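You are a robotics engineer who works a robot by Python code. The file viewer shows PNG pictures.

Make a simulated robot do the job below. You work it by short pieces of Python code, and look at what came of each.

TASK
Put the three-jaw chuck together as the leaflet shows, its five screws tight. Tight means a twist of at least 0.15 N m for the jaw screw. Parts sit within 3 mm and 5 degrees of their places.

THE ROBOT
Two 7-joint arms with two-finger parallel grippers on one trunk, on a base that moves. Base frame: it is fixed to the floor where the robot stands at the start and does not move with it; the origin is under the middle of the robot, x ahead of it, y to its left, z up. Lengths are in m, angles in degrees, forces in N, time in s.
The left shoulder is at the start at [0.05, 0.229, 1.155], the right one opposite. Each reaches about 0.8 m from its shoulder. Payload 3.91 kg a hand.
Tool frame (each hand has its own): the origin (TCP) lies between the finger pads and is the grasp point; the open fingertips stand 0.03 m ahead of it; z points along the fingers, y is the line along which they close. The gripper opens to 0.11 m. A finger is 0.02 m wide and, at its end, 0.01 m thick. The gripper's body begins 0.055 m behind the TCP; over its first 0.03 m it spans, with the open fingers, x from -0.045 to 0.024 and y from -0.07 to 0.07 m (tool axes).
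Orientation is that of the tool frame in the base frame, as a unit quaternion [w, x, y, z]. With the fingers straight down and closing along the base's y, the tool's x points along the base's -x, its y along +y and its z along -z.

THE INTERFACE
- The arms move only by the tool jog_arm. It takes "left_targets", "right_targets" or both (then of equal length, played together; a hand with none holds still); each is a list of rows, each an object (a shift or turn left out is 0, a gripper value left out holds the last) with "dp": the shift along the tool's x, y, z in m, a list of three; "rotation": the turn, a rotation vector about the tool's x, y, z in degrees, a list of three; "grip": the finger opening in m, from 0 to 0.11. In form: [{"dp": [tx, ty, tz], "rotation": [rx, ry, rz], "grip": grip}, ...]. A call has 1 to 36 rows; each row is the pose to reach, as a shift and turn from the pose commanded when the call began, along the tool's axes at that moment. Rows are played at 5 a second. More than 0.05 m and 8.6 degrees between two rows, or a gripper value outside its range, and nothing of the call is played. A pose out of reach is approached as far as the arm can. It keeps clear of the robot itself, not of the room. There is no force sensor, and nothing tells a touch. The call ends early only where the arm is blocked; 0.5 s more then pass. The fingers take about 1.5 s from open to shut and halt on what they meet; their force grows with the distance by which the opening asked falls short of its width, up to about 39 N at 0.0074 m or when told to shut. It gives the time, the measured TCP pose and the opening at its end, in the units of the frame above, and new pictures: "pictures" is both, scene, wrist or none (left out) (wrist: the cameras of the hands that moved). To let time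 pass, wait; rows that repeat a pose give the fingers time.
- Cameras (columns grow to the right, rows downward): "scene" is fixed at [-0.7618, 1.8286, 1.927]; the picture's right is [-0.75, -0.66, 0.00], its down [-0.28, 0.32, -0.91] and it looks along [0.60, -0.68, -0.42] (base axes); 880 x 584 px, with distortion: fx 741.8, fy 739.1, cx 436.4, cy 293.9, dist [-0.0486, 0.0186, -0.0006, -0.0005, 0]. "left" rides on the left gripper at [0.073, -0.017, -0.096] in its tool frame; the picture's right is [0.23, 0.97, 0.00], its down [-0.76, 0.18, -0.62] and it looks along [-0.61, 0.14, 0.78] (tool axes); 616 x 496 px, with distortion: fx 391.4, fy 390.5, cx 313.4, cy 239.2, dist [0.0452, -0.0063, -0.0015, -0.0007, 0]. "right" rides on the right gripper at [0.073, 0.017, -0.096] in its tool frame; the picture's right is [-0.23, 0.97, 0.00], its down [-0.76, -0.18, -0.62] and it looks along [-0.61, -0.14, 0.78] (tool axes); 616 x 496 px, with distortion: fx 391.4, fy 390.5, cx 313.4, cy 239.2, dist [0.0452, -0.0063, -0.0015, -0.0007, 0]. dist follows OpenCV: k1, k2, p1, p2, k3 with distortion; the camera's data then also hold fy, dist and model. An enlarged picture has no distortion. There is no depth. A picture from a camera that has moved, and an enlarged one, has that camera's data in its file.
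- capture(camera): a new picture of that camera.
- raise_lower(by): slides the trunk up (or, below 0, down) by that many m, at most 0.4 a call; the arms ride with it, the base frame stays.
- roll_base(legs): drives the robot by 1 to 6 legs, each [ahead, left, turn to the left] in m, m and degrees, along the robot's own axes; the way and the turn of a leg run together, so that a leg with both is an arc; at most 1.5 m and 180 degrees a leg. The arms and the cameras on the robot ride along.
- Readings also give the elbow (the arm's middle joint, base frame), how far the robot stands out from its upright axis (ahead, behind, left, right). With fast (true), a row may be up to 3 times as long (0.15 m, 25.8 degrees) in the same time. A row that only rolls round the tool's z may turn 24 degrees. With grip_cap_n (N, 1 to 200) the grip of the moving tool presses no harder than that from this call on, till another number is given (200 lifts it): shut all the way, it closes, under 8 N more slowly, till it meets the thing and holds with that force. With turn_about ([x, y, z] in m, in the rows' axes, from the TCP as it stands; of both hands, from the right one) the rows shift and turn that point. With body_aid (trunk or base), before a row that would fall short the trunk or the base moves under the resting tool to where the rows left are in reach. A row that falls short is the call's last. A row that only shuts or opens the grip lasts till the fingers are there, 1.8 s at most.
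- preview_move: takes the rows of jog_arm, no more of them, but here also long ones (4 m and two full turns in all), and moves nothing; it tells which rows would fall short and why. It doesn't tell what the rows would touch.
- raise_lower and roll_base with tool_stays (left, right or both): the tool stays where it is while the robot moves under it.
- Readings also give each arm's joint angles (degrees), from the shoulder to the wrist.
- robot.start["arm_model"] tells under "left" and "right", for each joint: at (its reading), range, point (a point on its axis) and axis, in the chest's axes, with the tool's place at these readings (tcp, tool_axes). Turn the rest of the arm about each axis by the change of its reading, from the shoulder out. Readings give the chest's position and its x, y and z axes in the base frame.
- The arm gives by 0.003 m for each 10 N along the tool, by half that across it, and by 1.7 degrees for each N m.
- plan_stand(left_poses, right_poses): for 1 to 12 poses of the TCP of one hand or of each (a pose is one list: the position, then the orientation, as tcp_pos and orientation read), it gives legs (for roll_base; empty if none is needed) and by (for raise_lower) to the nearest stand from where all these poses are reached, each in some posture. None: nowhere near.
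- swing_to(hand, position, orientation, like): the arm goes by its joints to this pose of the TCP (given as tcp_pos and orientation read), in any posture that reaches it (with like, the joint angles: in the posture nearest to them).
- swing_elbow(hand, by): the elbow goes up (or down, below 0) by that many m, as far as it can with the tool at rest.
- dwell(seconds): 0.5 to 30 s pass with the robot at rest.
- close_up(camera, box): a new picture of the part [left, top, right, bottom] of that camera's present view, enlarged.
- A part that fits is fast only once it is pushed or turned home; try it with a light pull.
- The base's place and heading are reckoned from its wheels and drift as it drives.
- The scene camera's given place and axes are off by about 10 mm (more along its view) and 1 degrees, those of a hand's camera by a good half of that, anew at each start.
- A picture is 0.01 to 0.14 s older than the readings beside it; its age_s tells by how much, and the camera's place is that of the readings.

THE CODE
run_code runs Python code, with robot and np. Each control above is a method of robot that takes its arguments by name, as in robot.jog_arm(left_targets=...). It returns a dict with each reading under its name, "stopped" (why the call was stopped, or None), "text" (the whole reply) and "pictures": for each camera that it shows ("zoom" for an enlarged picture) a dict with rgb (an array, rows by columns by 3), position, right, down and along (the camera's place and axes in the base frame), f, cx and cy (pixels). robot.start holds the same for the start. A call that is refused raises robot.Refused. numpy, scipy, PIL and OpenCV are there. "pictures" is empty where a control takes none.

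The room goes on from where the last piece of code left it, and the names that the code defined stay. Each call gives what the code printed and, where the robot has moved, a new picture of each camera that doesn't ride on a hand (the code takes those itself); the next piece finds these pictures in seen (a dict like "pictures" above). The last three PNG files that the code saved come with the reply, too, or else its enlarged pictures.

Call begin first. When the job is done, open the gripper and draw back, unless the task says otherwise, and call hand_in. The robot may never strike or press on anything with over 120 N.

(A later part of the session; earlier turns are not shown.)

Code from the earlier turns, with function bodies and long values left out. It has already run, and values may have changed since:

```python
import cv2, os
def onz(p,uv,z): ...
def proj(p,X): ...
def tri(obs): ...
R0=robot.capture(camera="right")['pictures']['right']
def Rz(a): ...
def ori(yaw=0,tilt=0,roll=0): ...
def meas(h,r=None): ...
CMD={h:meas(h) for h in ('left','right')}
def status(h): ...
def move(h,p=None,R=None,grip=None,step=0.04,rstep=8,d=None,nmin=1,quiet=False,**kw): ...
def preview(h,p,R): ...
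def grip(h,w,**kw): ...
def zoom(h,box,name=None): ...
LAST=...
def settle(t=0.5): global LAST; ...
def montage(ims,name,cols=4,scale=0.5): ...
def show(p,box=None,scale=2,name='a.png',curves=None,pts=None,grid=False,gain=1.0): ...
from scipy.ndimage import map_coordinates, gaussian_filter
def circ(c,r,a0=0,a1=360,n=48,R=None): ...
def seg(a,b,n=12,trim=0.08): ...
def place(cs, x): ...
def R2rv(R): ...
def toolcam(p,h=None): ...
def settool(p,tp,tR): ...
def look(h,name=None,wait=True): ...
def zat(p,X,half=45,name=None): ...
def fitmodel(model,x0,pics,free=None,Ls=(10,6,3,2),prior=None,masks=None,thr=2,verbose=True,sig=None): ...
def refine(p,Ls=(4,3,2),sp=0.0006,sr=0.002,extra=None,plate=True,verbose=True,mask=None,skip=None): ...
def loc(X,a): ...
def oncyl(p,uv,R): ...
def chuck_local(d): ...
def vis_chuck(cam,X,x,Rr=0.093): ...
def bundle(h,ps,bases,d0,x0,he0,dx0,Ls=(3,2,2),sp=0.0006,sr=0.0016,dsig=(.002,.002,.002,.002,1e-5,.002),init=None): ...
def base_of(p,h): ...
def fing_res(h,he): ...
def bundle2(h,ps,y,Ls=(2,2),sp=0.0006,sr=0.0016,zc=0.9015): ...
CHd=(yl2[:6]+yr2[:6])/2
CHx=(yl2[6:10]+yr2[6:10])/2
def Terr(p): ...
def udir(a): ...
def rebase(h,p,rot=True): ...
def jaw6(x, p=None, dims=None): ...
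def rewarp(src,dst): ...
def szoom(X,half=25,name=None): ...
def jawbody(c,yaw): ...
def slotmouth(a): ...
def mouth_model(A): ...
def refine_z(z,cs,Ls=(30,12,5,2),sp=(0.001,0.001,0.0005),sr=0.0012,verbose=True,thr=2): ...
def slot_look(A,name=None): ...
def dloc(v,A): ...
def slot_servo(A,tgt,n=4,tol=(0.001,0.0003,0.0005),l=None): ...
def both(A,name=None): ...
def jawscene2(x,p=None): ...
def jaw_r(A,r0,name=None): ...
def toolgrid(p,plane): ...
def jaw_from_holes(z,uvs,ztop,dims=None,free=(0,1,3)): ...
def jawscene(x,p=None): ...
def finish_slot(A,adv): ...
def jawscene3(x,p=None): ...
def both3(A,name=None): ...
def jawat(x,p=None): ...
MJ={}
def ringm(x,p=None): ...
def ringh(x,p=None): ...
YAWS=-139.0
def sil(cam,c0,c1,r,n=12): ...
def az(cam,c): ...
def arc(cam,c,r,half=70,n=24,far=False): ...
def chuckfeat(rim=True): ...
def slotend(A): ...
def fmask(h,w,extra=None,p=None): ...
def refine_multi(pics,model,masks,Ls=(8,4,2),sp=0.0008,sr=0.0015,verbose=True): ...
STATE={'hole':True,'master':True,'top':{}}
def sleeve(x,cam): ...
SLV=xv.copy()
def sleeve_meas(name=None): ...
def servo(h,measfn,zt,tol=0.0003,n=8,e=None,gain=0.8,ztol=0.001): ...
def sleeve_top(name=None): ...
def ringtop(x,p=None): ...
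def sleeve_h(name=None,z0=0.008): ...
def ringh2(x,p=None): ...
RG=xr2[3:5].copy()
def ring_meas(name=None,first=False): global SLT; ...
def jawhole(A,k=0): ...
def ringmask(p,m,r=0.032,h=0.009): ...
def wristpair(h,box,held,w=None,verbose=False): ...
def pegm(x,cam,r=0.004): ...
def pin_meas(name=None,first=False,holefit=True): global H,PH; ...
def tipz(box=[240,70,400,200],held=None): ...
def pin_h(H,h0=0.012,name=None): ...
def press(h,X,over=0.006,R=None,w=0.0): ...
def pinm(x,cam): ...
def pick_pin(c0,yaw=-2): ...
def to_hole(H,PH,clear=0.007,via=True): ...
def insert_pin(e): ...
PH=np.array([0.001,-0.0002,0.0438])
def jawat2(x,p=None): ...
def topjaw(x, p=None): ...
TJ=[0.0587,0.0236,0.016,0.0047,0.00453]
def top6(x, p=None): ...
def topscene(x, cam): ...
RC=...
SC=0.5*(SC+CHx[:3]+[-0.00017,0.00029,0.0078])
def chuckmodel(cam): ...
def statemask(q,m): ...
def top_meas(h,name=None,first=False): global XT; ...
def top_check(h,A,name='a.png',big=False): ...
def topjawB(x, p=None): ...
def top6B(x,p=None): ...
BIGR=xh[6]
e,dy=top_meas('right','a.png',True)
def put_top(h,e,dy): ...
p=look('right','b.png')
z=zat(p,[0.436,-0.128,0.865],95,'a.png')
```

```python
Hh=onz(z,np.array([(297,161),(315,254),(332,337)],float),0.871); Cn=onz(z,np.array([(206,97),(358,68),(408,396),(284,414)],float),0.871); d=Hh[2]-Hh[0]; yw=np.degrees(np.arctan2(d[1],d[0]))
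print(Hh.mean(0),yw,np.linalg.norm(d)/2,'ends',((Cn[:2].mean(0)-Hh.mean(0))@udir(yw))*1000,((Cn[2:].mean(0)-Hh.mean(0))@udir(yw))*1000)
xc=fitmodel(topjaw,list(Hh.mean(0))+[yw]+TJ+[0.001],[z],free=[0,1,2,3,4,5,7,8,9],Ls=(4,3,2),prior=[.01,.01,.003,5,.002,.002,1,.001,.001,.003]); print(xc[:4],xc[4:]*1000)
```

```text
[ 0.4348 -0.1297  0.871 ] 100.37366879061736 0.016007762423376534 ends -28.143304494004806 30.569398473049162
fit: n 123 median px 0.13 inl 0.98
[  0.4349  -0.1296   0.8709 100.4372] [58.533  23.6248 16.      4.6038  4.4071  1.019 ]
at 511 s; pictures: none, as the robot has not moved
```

```python
rebase('right',p)
move('right',[xc[0],xc[1]+0.0005,0.8855],ori(xc[3]),step=0.012)
grip('right',0.0)
move('right',d=[0.005,0,0.05],step=0.015,quiet=True); move('right',[0.52,-0.07,0.97],step=0.025)
p=look('right'); z=zoom('right',[200,90,446,290]); settool(z,*p['T'])
fm=cv2.erode(fmask('right',0.0237,None,z),np.ones((11,11),np.uint8))
xh=fitmodel(top6,[0,0,0.0143,0,0,0,-0.001,TJ[3],0.016],[toolcam(z)],free=[0,1,2,5],Ls=(14,8,4,2),masks=[fm]); print(xh*1000)
show(toolcam(z),None,1,'b.png',top6(xh),gain=1.5)
XT=xh[:6].copy(); SGN=-1
A=-60; H=jawhole(A); yaw=A+180+CHx[3]+MJ[A][4]*0.5; R=ori(yaw)
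tgt=H+[0,0,0.043]-R@XT[:3]
move('right',[0.58,0.10,1.0],R,quiet=True); move('right',tgt+[0,0,0.03],R,quiet=True); move('right',tgt,step=0.012)
e,dy=top_meas('right','a.png',True)
```

```text
right t=512 p=[ 0.4349 -0.1296  0.8852] err_mm=[ 0.  -0.5 -0.3] rot_err=[-0.01  0.16  0.03] grip=0.0449 J=[112.4, 110.6, -127.4, 134.6, 73.0, -84.1, -72.7]
right t=513 p=[ 0.435  -0.1296  0.8854] err_mm=[ 0.1 -0.5 -0.1] rot_err=[-0.   -0.    0.03] grip=0.0238 J=[112.5, 110.6, -127.4, 134.6, 73.0, -84.1, -72.8]
right t=516 p=[ 0.5206 -0.07    0.9695] err_mm=[ 0.6  0.  -0.5] rot_err=[ 0.34 -0.13 -0.05] grip=0.0236 J=[114.7, 85.1, -115.3, 128.6, 91.2, -87.9, -57.1]
fit: n 91 median px 0.43 inl 0.93
[ 0.6336  0.3721 13.6457  0.      0.     -4.5658 -1.      4.7    16.    ]
right t=520 p=[0.6031 0.2633 0.9602] err_mm=[1.3 1.  1.5] rot_err=[ 0.    0.   -0.31] grip=0.0236 J=[105.5, 16.1, -108.7, 100.9, 102.4, -73.5, -36.5]
refine [-0.07 -0.87 -0.98 -1.49 -0.76  1.34] n [93, 8] med 0.15
fit: n 59 median px 0.19 inl 0.95
rel [-0.15  0.13 43.21] wrist [ 0.4  -0.02 44.04] yaw err 0.23 tilt [-0.07 -0.07] [ 1.02  0.    0.   -0.  ]
at 521 s; pictures: scene, b.png, a.png
```

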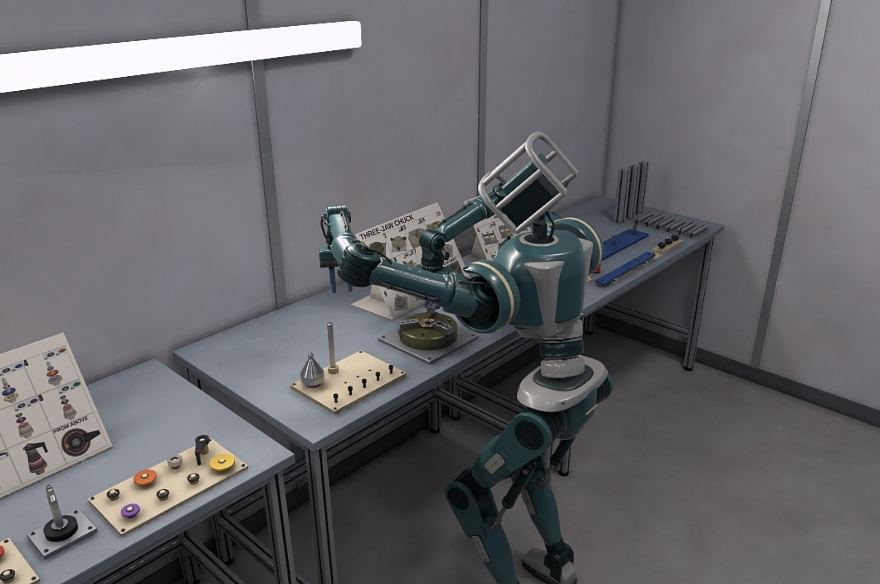

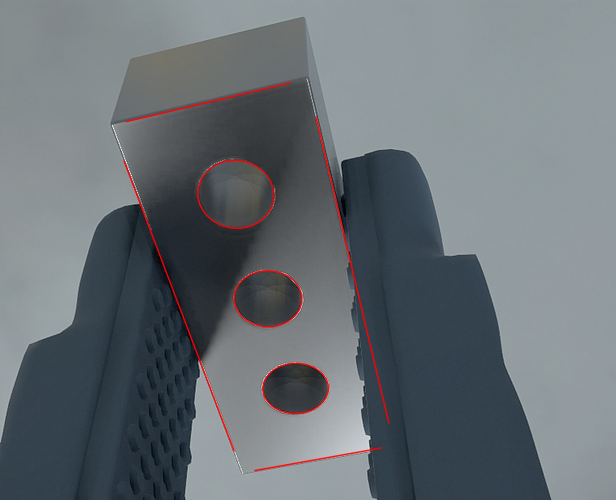

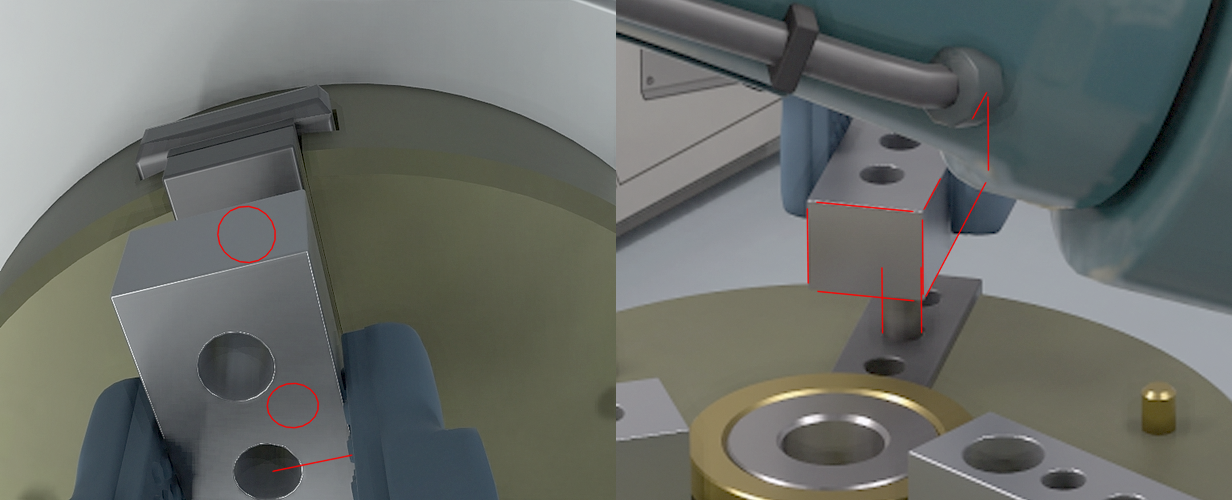

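```python
put_top('right',e,dy)
p=top_check('right',-60)
```

```text
rel [-0.9  -0.04 37.8 ] wrist [-0.42 -0.19 38.52] yaw err 0.18 tilt [-0.12 -0.09] [0.88 0.02 0.01 0.  ]
rel [ 0.41 -0.66 38.11] wrist [ 0.97 -0.86 38.96] yaw err 0.21 tilt [-0.05 -0.09] [1.03 0.04 0.02 0.01]
rel [ 0.29 -0.66 38.08] wrist [ 0.84 -0.86 38.91] yaw err 0.22 tilt [-0.07 -0.1 ] [1.02 0.05 0.02 0.01]
rel [-0.93  0.14 38.4 ] wrist [-0.43 -0.14 39.24] yaw err 0.2 tilt [-0.06 -0.11] [1.02 0.14 0.01 0.  ]
rel [ 0.24  0.47 38.2 ] wrist [ 0.78  0.22 39.05] yaw err 0.19 tilt [-0.08 -0.1 ] [1.04 0.1  0.02 0.  ]
rel [ 0.84 -0.19 32.05] wrist [ 1.37 -0.46 32.91] yaw err 0.21 tilt [-0.11 -0.12] [1.06 0.11 0.01 0.  ]
rel [-0.52 -0.3  22.69] wrist [ 0.04 -0.51 23.54] yaw err 0.23 tilt [-0.11 -0.07] [1.04 0.05 0.02 0.01]
rel [-0.39 -0.23 20.06] wrist [ 0.14 -0.41 20.85] yaw err 0.18 tilt [-0.09 -0.08] [0.96 0.03 0.02 0.01]
refine [ 0.34 -0.64 -0.99 -1.12 -0.03  1.3 ] n [167, 21] med 0.18
fit: n 179 median px 0.36 inl 0.87
top jaw -60 [-0.02 -0.33 20.38] yaw vs slot -0.19 vs master 0.05
at 533 s; pictures: scene, b.png, a.png
```

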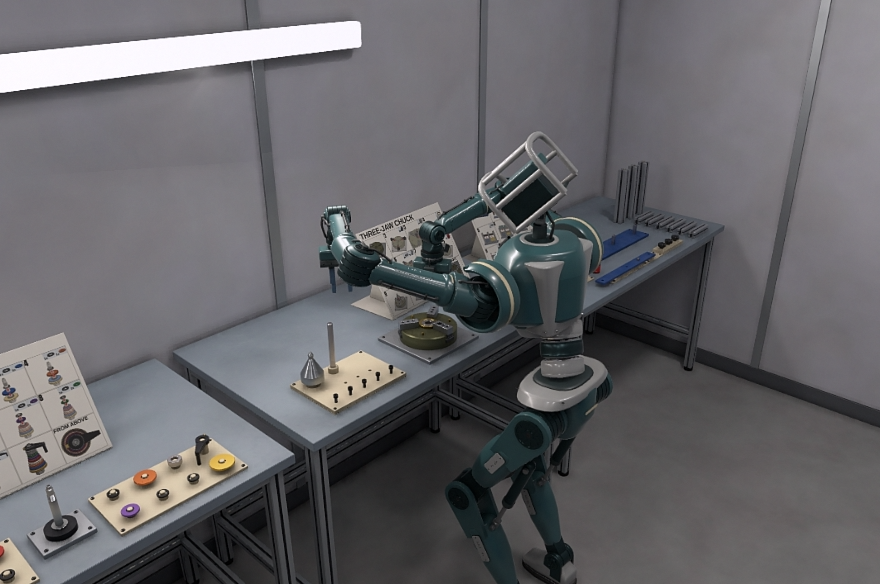

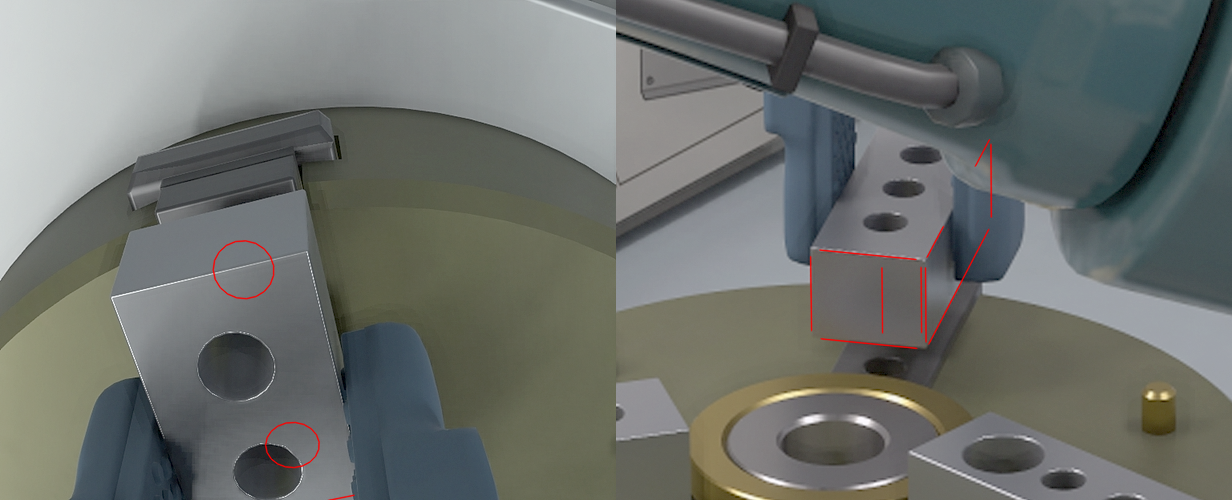

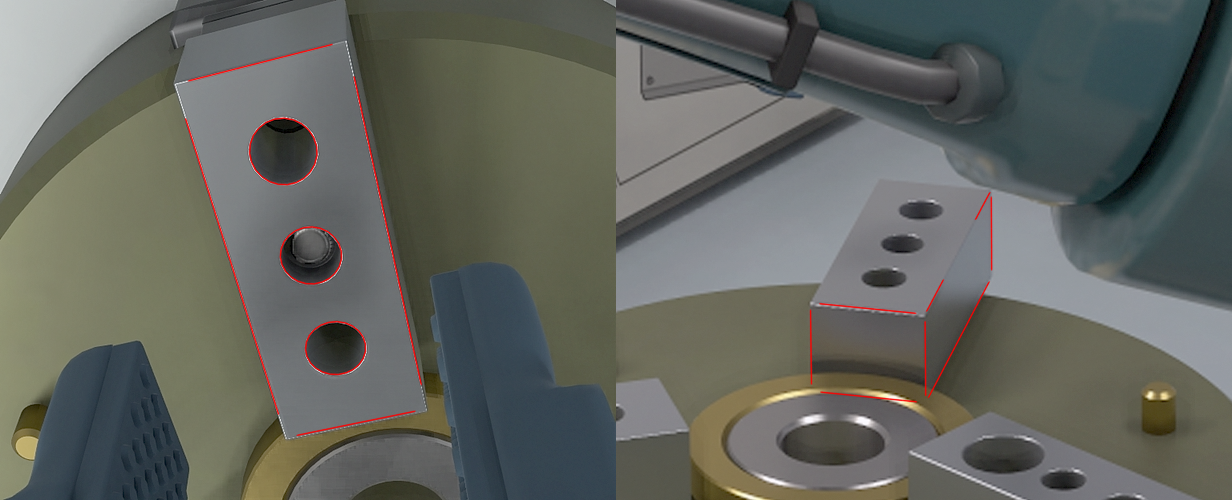

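```python
move('right',d=[0,0,0.03],quiet=True); move('right',[0.58,0.12,1.05],ori(50),quiet=True); move('right',[0.60,0.0,1.08],ori(0),quiet=True)
move('left',[0.60,0.50,1.08],ori(-2),quiet=True); move('left',[0.52,0.53,1.0],grip=0.026,quiet=True)
move('left',[0.503,0.549,0.95],step=0.02); settle(0.5)
p=look('left'); z=zat(p,[0.505,0.549,0.878],42,'a.png'); s=szoom([0.505,0.575,0.875],14,'b.png')
```

```text
left t=542 p=[0.5029 0.5488 0.9486] err_mm=[-0.1 -0.2 -1.4] rot_err=[-0.12 -0.23  0.4 ] grip=0.0253 J=[118.2, 72.6, -125.4, 135.8, 89.7, -78.3, 58.7]
at 543 s; pictures: scene, a.png, b.png
```

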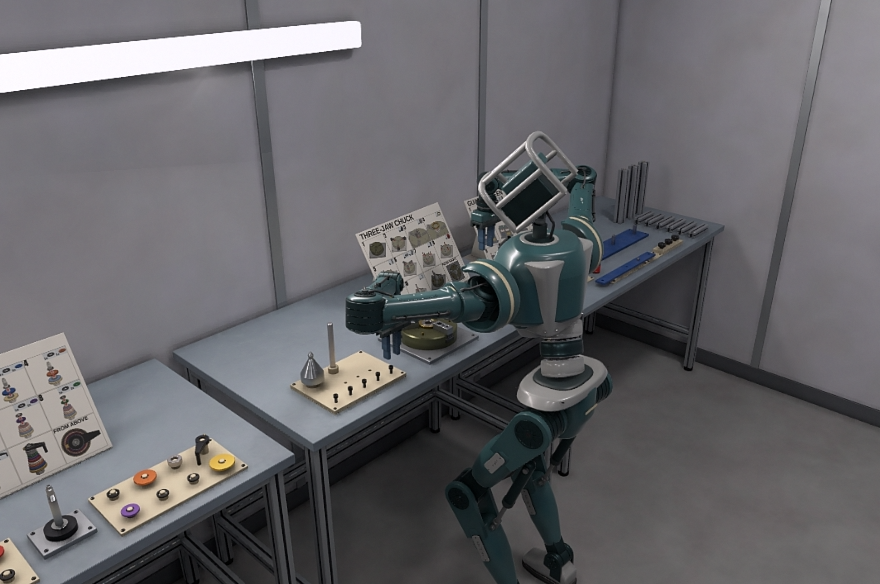

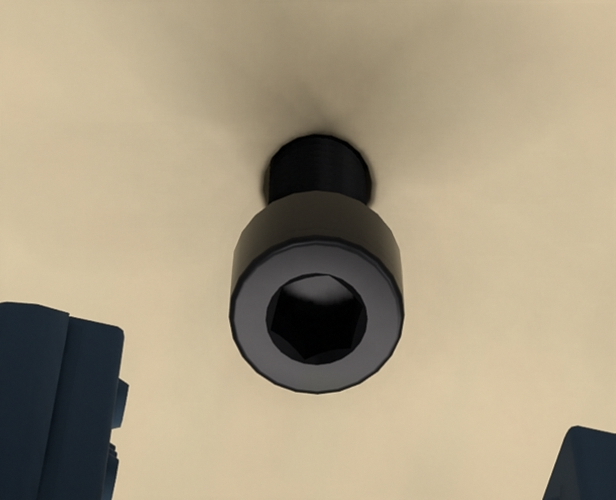

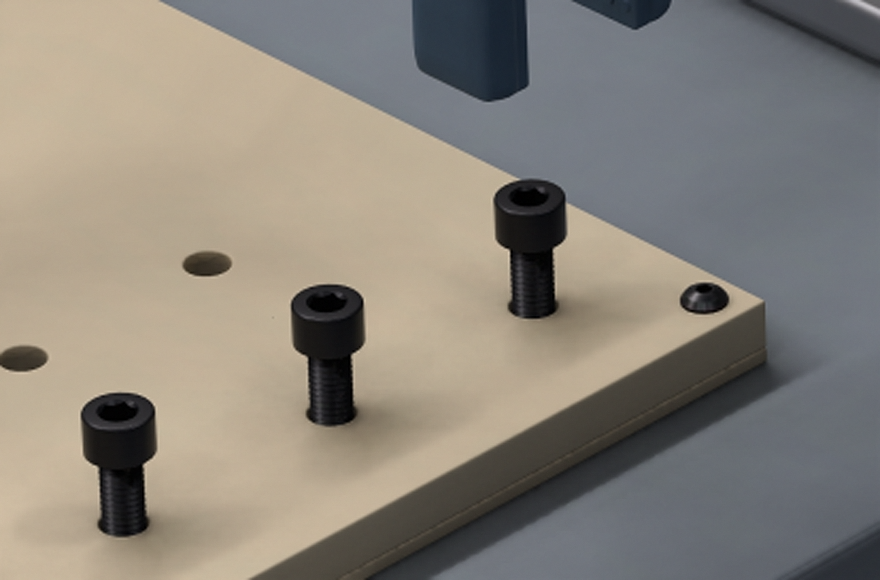

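```python
top,e=tri([(z,(317,318)),(s,(530,196))]); print(top,e); 
b,e=tri([(z,(318,182)),(s,(533,306))]); print(b,e)
def screwm(x,cam):
    # x: top centre, head radius, head height, socket radius
    c=np.array(x[:3]); dn=np.array([0,0,-1.])
    if cam.get('hand')=='scene': return sil(cam,c+0.001*dn,c+0.0075*dn,x[3],8)+[arc(cam,c+0.0003*dn,x[3]-0.0002,70,far=True)]
    return [arc(cam,c+0.0004*dn,x[3],100,30,far=True),arc(cam,c+(x[4])*dn,x[3],80,24),circ(c,x[5],n=30)]
xs=fitmodel(screwm,list(top)+[0.0065,0.008,0.0038],[z,s],Ls=(8,4,2)); print(xs[:3],xs[3:]*1000)
xs2=fitmodel(screwm,np.r_[xs[:3],0.0065,xs[4:]],[z],free=[0,1,2,4,5],Ls=(4,2)); print(xs2[:3],xs2[3:]*1000)
show(z,None,1,'a.png',screwm(xs2,z),gain=1.8)
```

```text
[0.5073 0.5501 0.8833] [0.0004, 0.0004]
[0.5073 0.5501 0.8598] [0.0001, 0.0001]
fit: n 110 median px 0.18 inl 0.91
[0.5078 0.5502 0.8832] [6.6314 8.2609 3.8515]
fit: n 81 median px 0.13 inl 1.0
[0.5063 0.5499 0.8863] [6.5    8.1355 3.7785]
at 543 s; pictures: a.png
```

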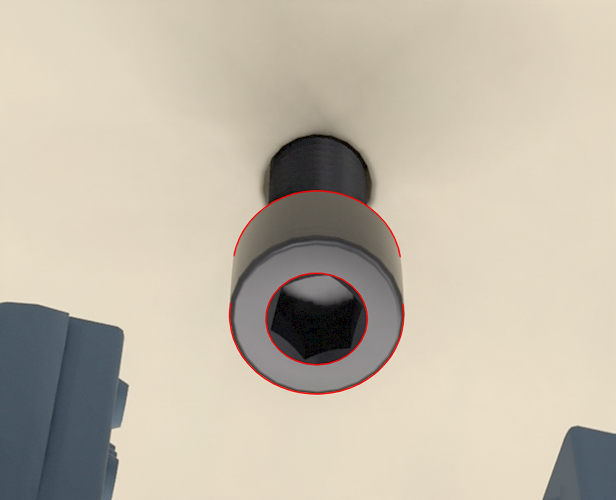

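```python
SCR=[0.00655,0.0082,0.0038]; SCT=0.885
def pick_screw(c0,yaw=-2):
    move('left',[c0[0]-0.002,c0[1],0.95],ori(yaw),grip=0.026,step=0.02,quiet=True); settle(0.5)
    p=look('left'); z=zat(p,np.array(c0)-[0,0,0.008],42)
    # dark blob first, then edges
    g=cv2.cvtColor(z['rgb'],cv2.COLOR_RGB2GRAY); m=(g<0.62*np.median(g)).astype(np.uint8); m[fmask('left',0.025,None,z)>0]=0
    n,lab,st,cen=cv2.connectedComponentsWithStats(m); u0=proj(z,np.array(c0)); k=min([i for i in range(1,n) if st[i,4]>5000],key=lambda i:np.linalg.norm(cen[i]-u0))
    ys,xs_=np.nonzero(lab==k); w=st[k,2]; low=ys.max(); cx=xs_[ys>low-w*0.6].mean()
    c1=onz(z,(cx,low-0.44*w),SCT)
    x=fitmodel(screwm,list(c1)+SCR,[z],free=[0,1],Ls=(14,8,4,2),verbose=False); print('screw',x[:3]); a=show(z,None,1,None,screwm(x,z))
    rebase('left',p)
    move('left',[x[0],x[1],0.920],ori(yaw),step=0.012,quiet=True)
    p=look('left'); z=zat(p,x[:3]-[0,0,0.008],50); x2=fitmodel(screwm,x,[z],free=[0,1],Ls=(24,12,6,3,2),verbose=False); print('screw',x2[:3])
    b=show(z,None,1,None,screwm(x2,z)); montage([a,b],'a.png',2,0.7)
    assert np.linalg.norm(x2[:3]-x[:3])<0.0025
    rebase('left',p)
    move('left',[x2[0],x2[1],0.9080],ori(yaw),step=0.007,quiet=True)
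    grip('left',0.0)
    move('left',d=[0,0,0.016],step=0.004,quiet=True); move('left',d=[0,0,0.035],step=0.015,quiet=True)
    p=look('left'); z=zoom('left',[258,120,378,218]); settool(z,*p['T'])
    montage([a,b,z],'a.png',3,0.7)
    return p,z
p,zsc=pick_screw([0.5068,0.550,SCT])
s=szoom(p['T'][0]-[0,0,0.04],14,'b.png')
```

```text
screw [0.5074 0.5514 0.885 ]
screw [0.5066 0.5503 0.885 ]
left t=547 p=[0.5064 0.5498 0.9083] err_mm=[-0.2 -0.5  0.3] rot_err=[-0.57  0.24 -0.06] grip=0.0112 J=[107.7, 71.6, -123.1, 133.2, 83.2, -74.2, 58.5]
at 550 s; pictures: scene, a.png, b.png
```

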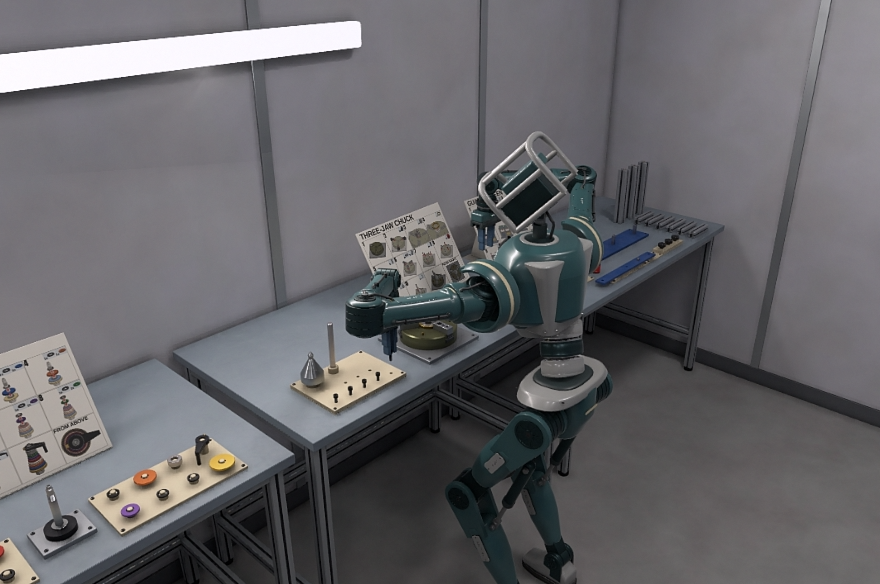

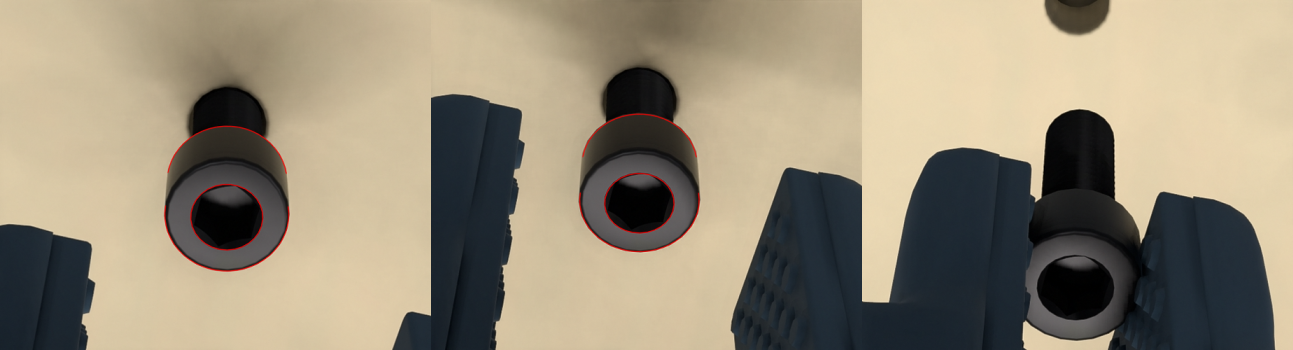

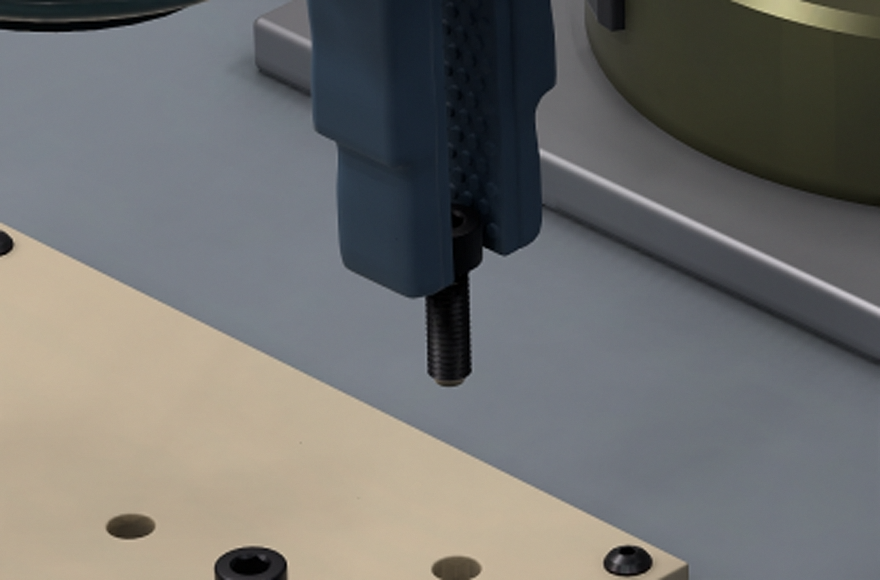

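```python
def tophole(A,k):
    x=STATE['top'][A]; return x[:3]+k*0.016*udir(x[3])
STATE['screws']=[]
def hull(q,m,P):
    uv=np.clip(proj(q,P),-3000,3000).astype(np.int32); cv2.fillConvexPoly(m,cv2.convexHull(uv),1)
def statemask(q,m):
    for (A_,k) in STATE['screws']:
        c=tophole(A_,k); hull(q,m,np.vstack([circ(c,.0075,n=16),circ(c+[0,0,0.014],.0075,n=16)]))
    return m
def occluded(cam,X):
    "points hidden by the top jaws"
    o=cam['position']; hid=np.zeros(len(X),bool)
    for A_,x in STATE['top'].items():
        Rm=Rz(-x[3]); a=Rm@(o-x[:3]); B=(X-x[:3])@Rm.T; d=B-a
        lo=np.array([-.0315,-.013,-.02]); hi=np.array([.0295,.013,0.001])
        with np.errstate(divide='ignore',invalid='ignore'):
            t1=(lo-a)/d; t2=(hi-a)/d
        tn=np.minimum(t1,t2).max(1); tf=np.maximum(t1,t2).min(1)
        hid|=(tn<tf)&(tn<1)&(X[:,2]<x[2]-0.003)
    return hid
def chuckmodel(cam):
    cs=place(chuck_local(CHd),CHx); ok=vis_chuck(cam,np.vstack(cs),CHx); ok[:130]=False
    ex=[]
    for A_,x in STATE['top'].items():
        ex+=place([circ([0,0,0],TJ[4],n=20)],x)
        for k in (-1,1):
            if (A_,k) not in STATE['screws']: ex+=place([circ([k*0.016,0,0],BIGR if (A_==180 and k==-1) else TJ[3],n=20)],x)
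        ex+=place([seg([-0.029,s_*0.0119,0],[0.027,s_*0.0119,0],8) for s_ in (1,-1)],x)
    if STATE.get('ring'): ex+=[circ(RC,RG[0],n=50),circ(RC,RG[1],n=40),circ(SC,SLV[6],n=30)]
    cs=cs+ex; ok=np.r_[ok,np.ones(sum(len(c) for c in ex),bool)]
    return cs,ok&~occluded(cam,np.vstack(cs))
heldS=[((-.0075,.0075),(-.0075,.0075),(.021,.033)),((-.005,.005),(-.005,.005),(.03,.058))]
def screw_meas(name=None,first=False):
    global PH,H
    p,z=wristpair('left',[240,50,400,180],heldS,verbose=first)
    s=szoom(H+[0,0,0.008],9); fm=cv2.erode(fmask('left',LAST['left_grip_width']-0.0005,None,z),np.ones((13,13),np.uint8))
    c0=p['T'][0]+p['T'][1]@PH; up=np.array([0,0,1.])
    def m(x,cam):
        c=np.array(x[:3])
        if cam.get('hand')=='scene': return sil(cam,c+0.001*up,c+0.008*up,0.00395,12)
        return [arc(cam,c,0.00395,75,24)]+sil(cam,c+0.001*up,c+0.010*up,0.00395,10)
    xv=fitmodel(m,c0,[s,z],Ls=(14,8,4,2) if first else (5,3,2),masks=[None,fm],prior=[.003,.003,.003 if first else .0003],verbose=first,thr=1.5)
    if first: PH=p['T'][1].T@(xv-p['T'][0]); print('PH',PH*1000)
    hm=lambda x,cam:[circ(x[:3],.00465,n=40)] if cam.get('hand')=='scene' else [arc(cam,x[:3],.00465,60,24)]
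    hx=fitmodel(hm,H,[s,z],free=[0,1],Ls=(8,4,2),masks=[None,fm],verbose=first,prior=[.0005,.0005,1]) if first else H
    print('rel',np.round((xv-hx)*1000,2),'by wrist',np.round((c0-hx)*1000,2),'hole',np.round((hx-H)*1000,2),'rot',Terr(p)[1])
    if name: montage([show(z,(150,200,450,450),2,None,m(xv,z)+hm(hx,z),gain=1.8),show(s,(290,160,590,410),2,None,m(xv,s)+hm(hx,s),gain=1.8)],name,2,1)
    if first: H=hx
    return xv-hx
A,K=60,-1; H=tophole(A,K); PH=np.array([0.0,-0.0002,0.0545])
def to_hole(H,PH,clear=0.007):
    R=ori(YAWS); tgt=H+[0,0,clear]-R@PH
    move('left',[0.53,0.50,1.02],ori(-10),quiet=True); move('left',[0.56,0.42,1.02],ori(-80),quiet=True)
    move('left',[tgt[0],tgt[1],max(1.02,tgt[2]+0.03)],R,quiet=True); move('left',tgt,step=0.012)
to_hole(H,PH,0.009)
e=screw_meas('a.png',True)
```

```text
left t=556 p=[0.5981 0.3577 0.9835] err_mm=[ 0.8  0.3 -2.5] rot_err=[-0.12  0.32  0.11] grip=0.0111 J=[103.0, 29.8, -102.2, 108.7, 99.3, -81.1, -62.2]
refine [ 0.25  0.09  0.24 -0.6  -0.54  2.11] n [211, 64] med 0.24
fit: n 60 median px 0.23 inl 1.0
PH [ 1.5976  0.2566 53.9318]
fit: n 64 median px 0.4 inl 0.91
rel [1.81 0.64 7.84] by wrist [ 0.31 -0.08  7.28] hole [-0.19 -0.03  0.  ] rot [-0.2   0.28  0.31]
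at 556 s; pictures: scene, a.png
```

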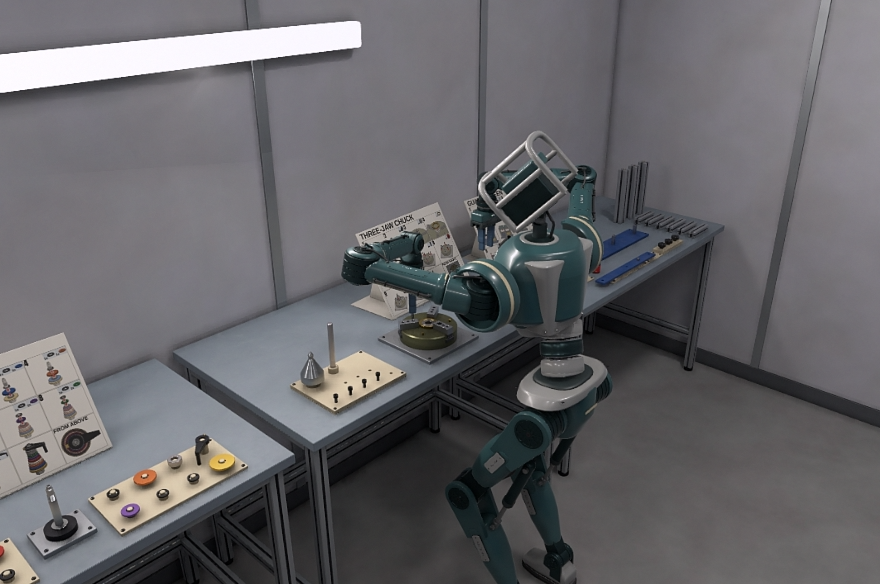

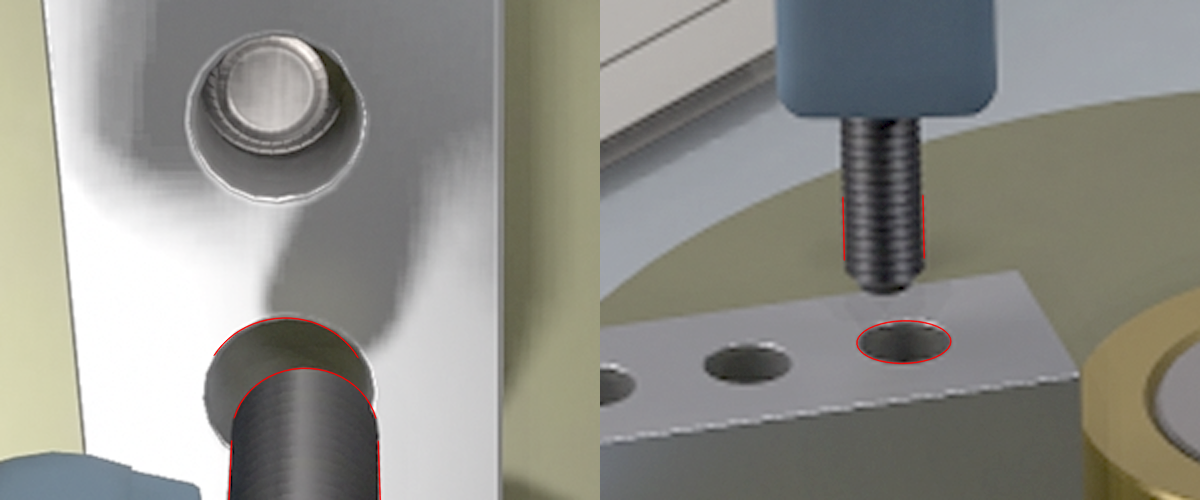

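```python
def stip(name=None):
    p,z=wristpair('left',[240,90,400,220],heldS); c=p['T'][0]+p['T'][1]@PH
    print('tip',np.round((c-H)*1000,2),'err',*Terr(p))
    if name: montage([z,show(szoom(H+[0,0,0.008],9),(150,40,766,540),1,None,gain=1.5)],name,2,1)
    return c-H,p,z
e=servo('left',screw_meas,0.0045,e=e,tol=0.0006)
move('left',d=[-e[0]*.5,-e[1]*.5,-e[2]-0.005],step=0.002,quiet=True)
t,p,z=stip()
assert t[2]<-0.0035
move('left',d=[-t[0]*.5,-t[1]*.5,-0.016-t[2]],step=0.003,quiet=True); t,p,z=stip()
for i in range(3):
    move('left',d=[0,0,-0.002],quiet=True,tol=0.012); t,p,z=stip('a.png')
```

```text
rel [ 0.27 -0.7   4.77] by wrist [ 0.25 -0.73  4.71] hole [0. 0. 0.] rot [-0.19  0.3   0.31]
rel [-0.35  0.1   4.76] by wrist [-0.36  0.08  4.73] hole [0. 0. 0.] rot [-0.21  0.3   0.31]
tip [ 0.23  0.3  -4.5 ] err [ 0.63 -0.16 -0.96] [-0.17  0.26  0.27]
tip [  0.16  -0.81 -15.62] err [ 0.74 -1.07 -0.58] [-0.22  0.32  0.31]
tip [  0.04  -0.65 -17.18] err [ 0.52 -0.9  -0.14] [-0.24  0.22  0.38]
tip [ -0.04  -0.41 -19.02] err [ 0.42 -0.76  0.02] [-0.13  0.19  0.44]
tip [ -0.03  -0.37 -18.91] err [ 0.37 -0.59  2.13] [-0.27  0.13  0.41]
at 565 s; pictures: scene, a.png
```

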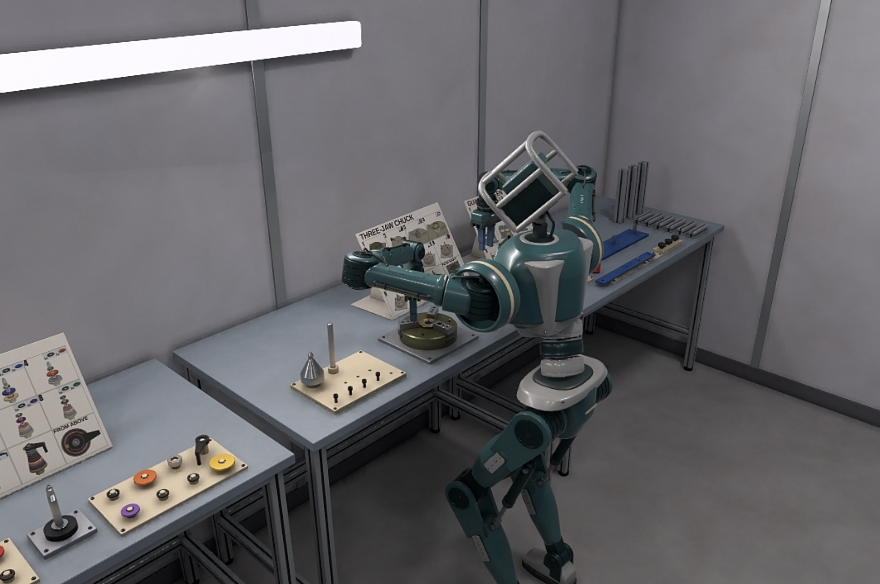

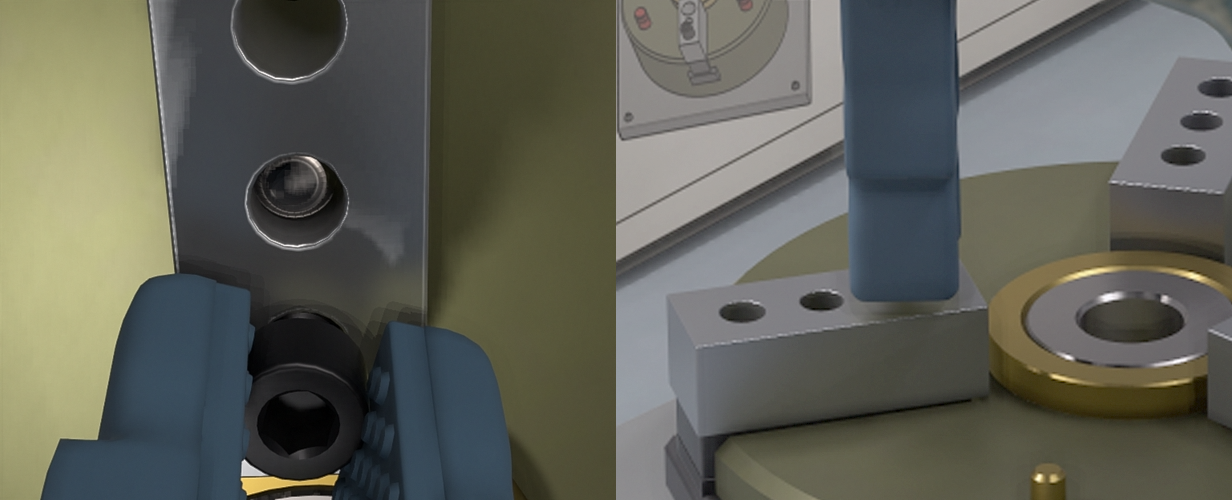

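```python
def head_h(H,h0=0.012,name=None):
    s=szoom(H+[0,0,0.008],9); dn=np.array([0,0,-1.])
    m=lambda x,cam: sil(cam,np.array(x[:3])+0.001*dn,np.array(x[:3])+0.007*dn,SCR[0],8)+[arc(cam,np.array(x[:3])+0.0003*dn,SCR[0]-0.0002,70,far=True),arc(cam,np.array(x[:3])+0.0081*dn,SCR[0],70)]
    x=fitmodel(m,H+[0,0,h0],[s],Ls=(10,6,3,2),prior=[.0002,.0002,.01],verbose=False,thr=1.5)
    im=show(s,(290,140,590,390),2,name,m(x,s),gain=1.8)
    return x-H,im
move('left',d=[0,0,0.002],quiet=True,tol=0.012)
grip('left',0.020,quiet=True); STATE['screws'].append((A,K))
move('left',d=[0,0,0.03],step=0.012,quiet=True)
hh,im=head_h(H); print(hh*1000)
p,z=wristpair('left',[240,70,400,200],[]); rebase('left',p)
x=fitmodel(screwm,list(H+hh)+SCR,[z],free=[0,1],Ls=(8,4,2)); print((x[:3]-H)*1000)
montage([show(z,None,1,None,screwm(x,z),gain=1.8),im],'a.png',2,1)
```

```text
[ 0.2441  0.0344 12.7756]
fit: n 78 median px 0.16 inl 0.92
[-0.091   0.1211 12.7756]
at 567 s; pictures: scene, a.png
```

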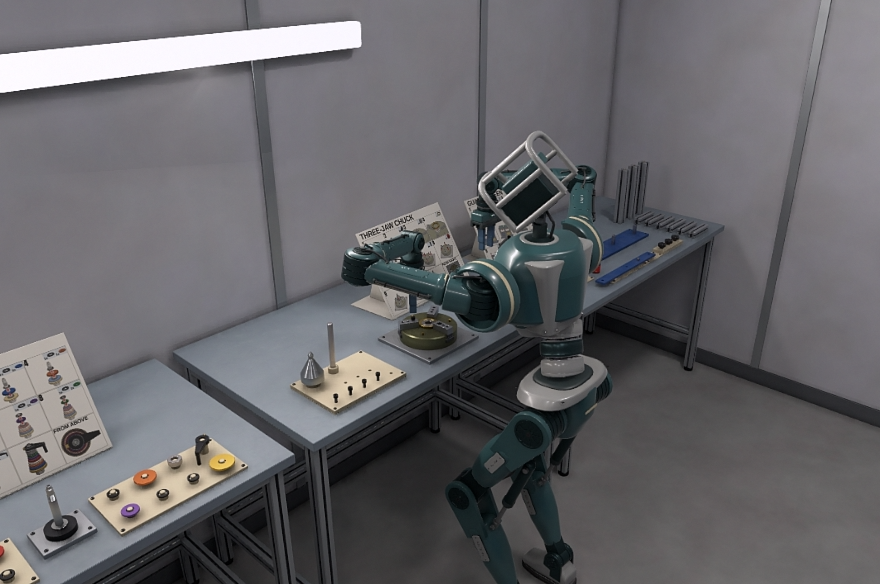

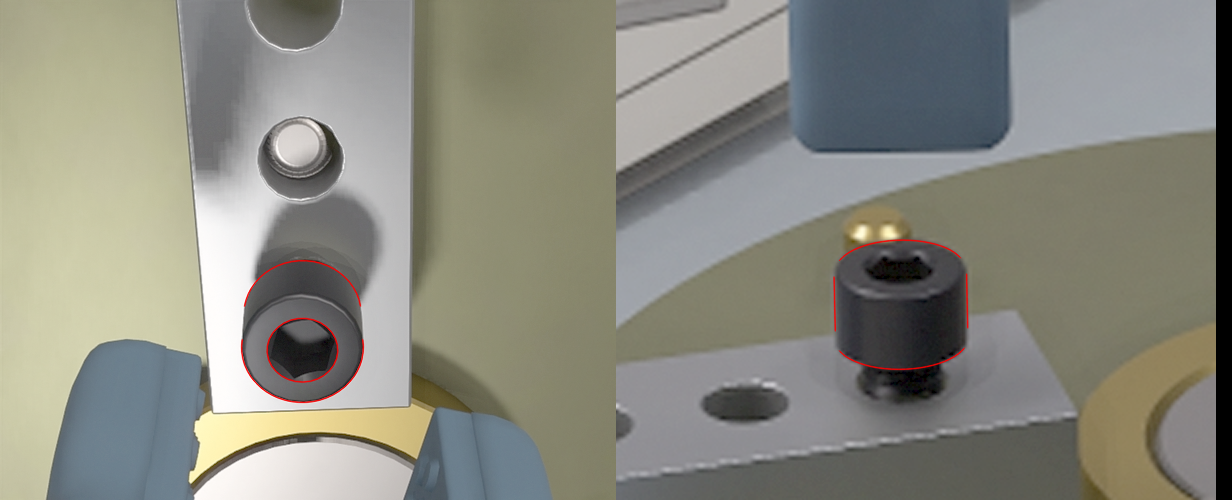

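```python
def roll(h,deg,per=22,tol=0.012):
    "turn about the tool's z; + is clockwise from above"
    global LAST
    n=max(1,int(np.ceil(abs(deg)/per)))
    rows=[{'rotation':[0,0,float(deg*i/n)]} for i in range(1,n+1)]
    r=robot.jog_arm(**{h+'_targets':rows}); LAST=r
    p0,R0_=CMD[h]; CMD[h]=(p0,R0_@Rz(deg))
    head=r['text'].split('time:')[0].strip(); p,R=meas(h); er=np.degrees(np.linalg.norm(R2rv(R@CMD[h][1].T)))
    if r['stopped'] or head or np.linalg.norm(p-p0)>tol or er>4:
        print('!!',r['stopped'],'|',head); print(status(h)); raise RuntimeError('roll short')
def J7(h='left'): return LAST[h+'_joint angles'][6]
def centre_on(X,ztip,tol=0.00045,n=4,held=[]):
    "put the tool's axis on X with the fingertips at ztip"
    for i in range(n+1):
        p,z=wristpair('left',[240,90,400,220],held); tp,tR=p['T']; tip=tp+tR@[0,0,0.0305]
        e=np.array([X[0],X[1],ztip])-tip
        if (np.hypot(*e[:2])<tol and abs(e[2])<0.0007) or i==n: break
        if np.hypot(*e[:2])<0.0015: e[:2]*=0.75
        if abs(e[2])<0.0005: e[2]=0
        move('left',d=e,step=0.006,quiet=True)
    print('centred',np.round(-e*1000,2),'steps',i,'rot',Terr(p)[1]); return p,z
roll('left',-(155-J7())); print(status('left'))
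p,z=wristpair('left',[240,90,400,220],[]); rebase('left',p); yw=np.degrees(np.arctan2(-p['T'][1][1,0],-p['T'][1][0,0])); print(yw)
move('left',R=ori(yw),quiet=True)
X=H+[0,0,0.0128]
centre_on(X,X[2]+0.004,n=2); p,z0=centre_on(X,X[2]-0.0065)
grip('left',0.0)
move('left',d=[0,0,-0.0015],quiet=True)
p0,z0=wristpair('left',[258,120,378,218],[]); print(Terr(p0),np.round((p0['T'][0]-H)*1000,2))
roll('left',310)
p1,z1_=wristpair('left',[258,120,378,218],[]); print(Terr(p1),np.round((p1['T'][0]-H)*1000,2)); print(status('left'))
montage([show(z0,None,1,None,gain=2.2),show(z1_,None,1,None,gain=2.2)],'a.png',2,1)
```

```text
left t=570 p=[0.5952 0.3572 0.9879] err_mm=[-0.6  0.1  0.5] rot_err=[ 0.13  0.11 -0.19] grip=0.0202 J=[116.9, 25.6, -117.2, 109.1, 109.5, -69.2, 151.6]
77.92316637241647
centred [-0.19  0.36 -0.16] steps 2 rot [-0.15  0.29 -0.12]
centred [ 0.61 -0.06  0.36] steps 4 rot [-0.14  0.31 -0.14]
left t=578 p=[0.597  0.357  0.9596] err_mm=[-0.1 -0.8 -0.6] rot_err=[-0.14  0.18 -0.1 ] grip=0.0118 J=[113.9, 25.0, -118.8, 108.9, 106.1, -66.7, 152.5]
(array([ 0.4 , -0.24,  0.94]), array([-0.14,  0.27, -0.15])) [ 0.5   0.04 37.14]
(array([-0.12, -0.42, -0.04]), array([-0.05,  0.01, -0.03])) [-0.02 -0.13 36.15]
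left t=583 p=[0.5977 0.3575 0.9606] err_mm=[ 0.6 -0.3  1.9] rot_err=[-0.1   0.05 -0.03] grip=0.0118 J=[99.9, 29.6, -102.9, 109.0, 95.6, -79.7, -154.5]
at 583 s; pictures: scene, a.png
```

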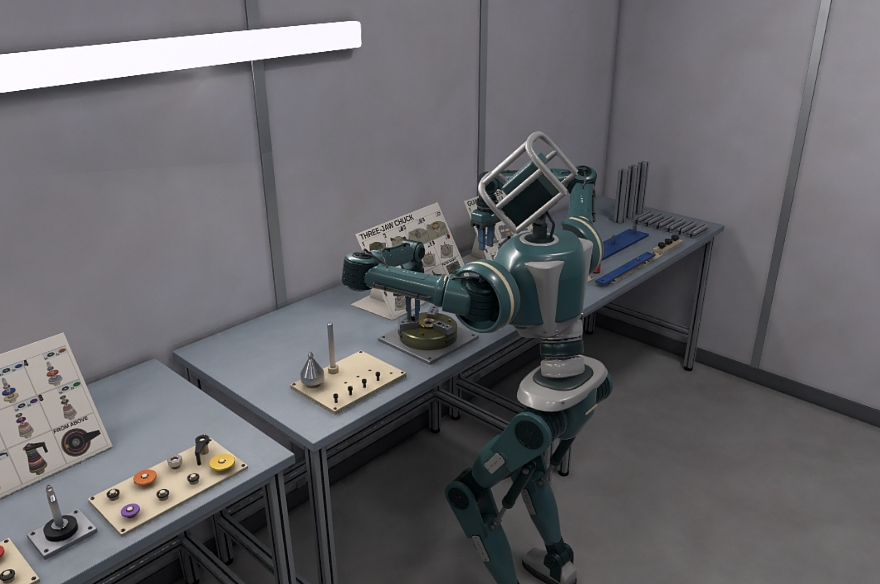

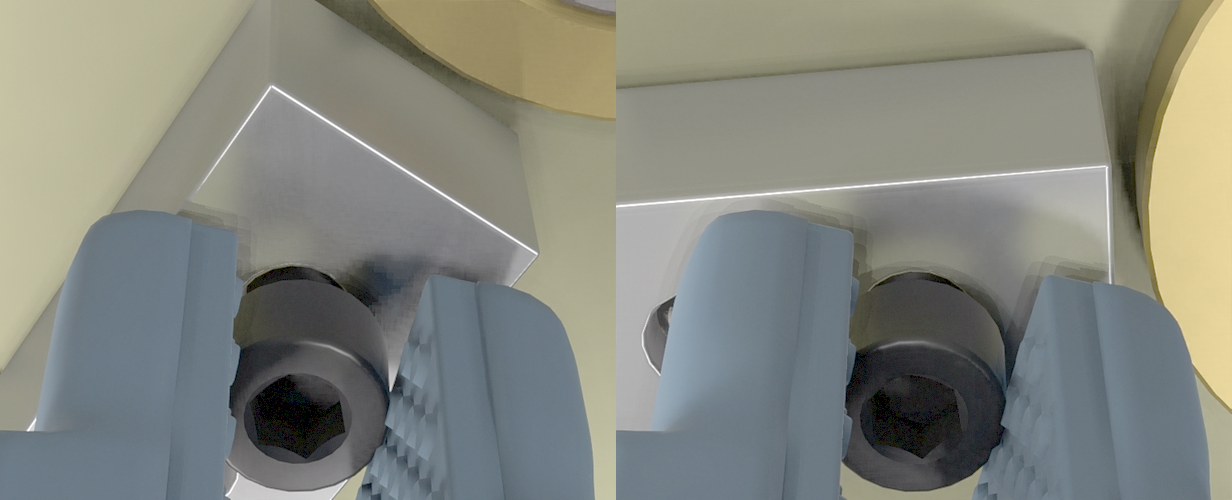

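```python
def head_in_hand(z,z0=0.0237):
    c=toolcam(z); fm=cv2.erode(fmask('left',z.get('w') or LAST['left_grip_width'],None,z),np.ones((15,15),np.uint8))
    def m(x,cam):
        cc=np.array(x[:3]); a=az(cam,cc)
        return [circ(cc+[0,0,0.0004],SCR[0],a+180-70,a+180+70,24),circ(cc+[0,0,SCR[1]],SCR[0],a-60,a+60,24),circ(cc,SCR[2],n=30)]
    return m,c,fm
def hexangle(z,c):
    "angle of the socket's corners (deg, mod 60) about the vertical through c, in the base frame"
    g=gaussian_filter(z['rgb'].astype(np.float32).mean(-1),0.8); a=np.radians(np.arange(0,360,2.)); prof=0
    for r in (0.0032,0.00335,0.0035):
        P=np.c_[r*np.cos(a),r*np.sin(a),0*a-0.0003]+c; uv=proj(z,P); prof=prof+np.log(3+map_coordinates(g,[uv[:,1],uv[:,0]],order=1))
    F=-(prof*np.exp(-6j*a)).mean()
    return (-np.degrees(np.angle(F))/6)%60, abs(F)
def head_wrist(z,h0):
    fm=cv2.erode(fmask('left',LAST['left_grip_width'],None,z),np.ones((15,15),np.uint8))
    x=fitmodel(screwm,list(H+[0,0,h0])+SCR,[z],free=[0,1,2],Ls=(14,8,4,2),masks=[fm],prior=[.00003,.00003,.003,1,1,1],verbose=False,thr=1.5)
    return x[:3]
def stroke(h0,deg=None,pre=0.0015,name=None):
    grip('left',0.020,quiet=True,tol=0.012); move('left',d=[0,0,0.001],quiet=True)
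    roll('left',-(155-J7()))
    p,z=wristpair('left',[258,120,378,218],[]); c=head_wrist(z,h0); h0=c[2]-H[2]; a0=hexangle(z,c)
    ztip=max(c[2]-0.0068,H[2]+0.0022)
    p,z=centre_on(H,ztip,tol=0.0006,n=3)
    grip('left',0.0,quiet=True)
    move('left',d=[0,0,-pre],quiet=True)
    p0,z0=wristpair('left',[258,120,378,218],[]); e0=Terr(p0)
    deg=deg or (J7()+155); roll('left',deg)
    p1,z1=wristpair('left',[258,120,378,218],[]); e1=Terr(p1); c1=head_wrist(z1,h0+p1['T'][0][2]-p0['T'][0][2]); a1=hexangle(z1,c1)
    print(f"head {h0*1000:.2f}->{(c1[2]-H[2])*1000:.2f} tool dz {(p1['T'][0][2]-p0['T'][0][2])*1000:.2f} turned {deg:.0f} slip(mod60) {(a1[0]-a0[0]+deg+30)%60-30:.1f} conf {a0[1]:.2f},{a1[1]:.2f} twist {e1[1][2]-e0[1][2]:.2f} ({e0[1][2]:.2f}->{e1[1][2]:.2f}) w {LAST['left_grip_width']}")
    if name: montage([show(z0,(150,200,450,500),1.5,None,gain=2.4),show(z1,(150,200,450,500),1.5,None,gain=2.4)],name,2,1)
    return c1[2]-H[2],e1[1][2]-e0[1][2]
hh,tw=stroke(0.0118)
hh,tw=stroke(hh,name='a.png')
```

```text
centred [-0.37  0.04 -0.26] steps 2 rot [ 0.07  0.08 -0.03]
head 12.37->11.34 tool dz -1.02 turned 308 slip(mod60) 1.3 conf 0.32,0.34 twist -0.05 (0.01->-0.04) w 0.0116
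centred [-0.3   0.27  0.09] steps 0 rot [-0.01  0.1  -0.28]
head 11.20->9.77 tool dz -1.00 turned 307 slip(mod60) 1.2 conf 0.38,0.22 twist 0.29 (-0.23->0.06) w 0.0105
at 606 s; pictures: scene, a.png
```

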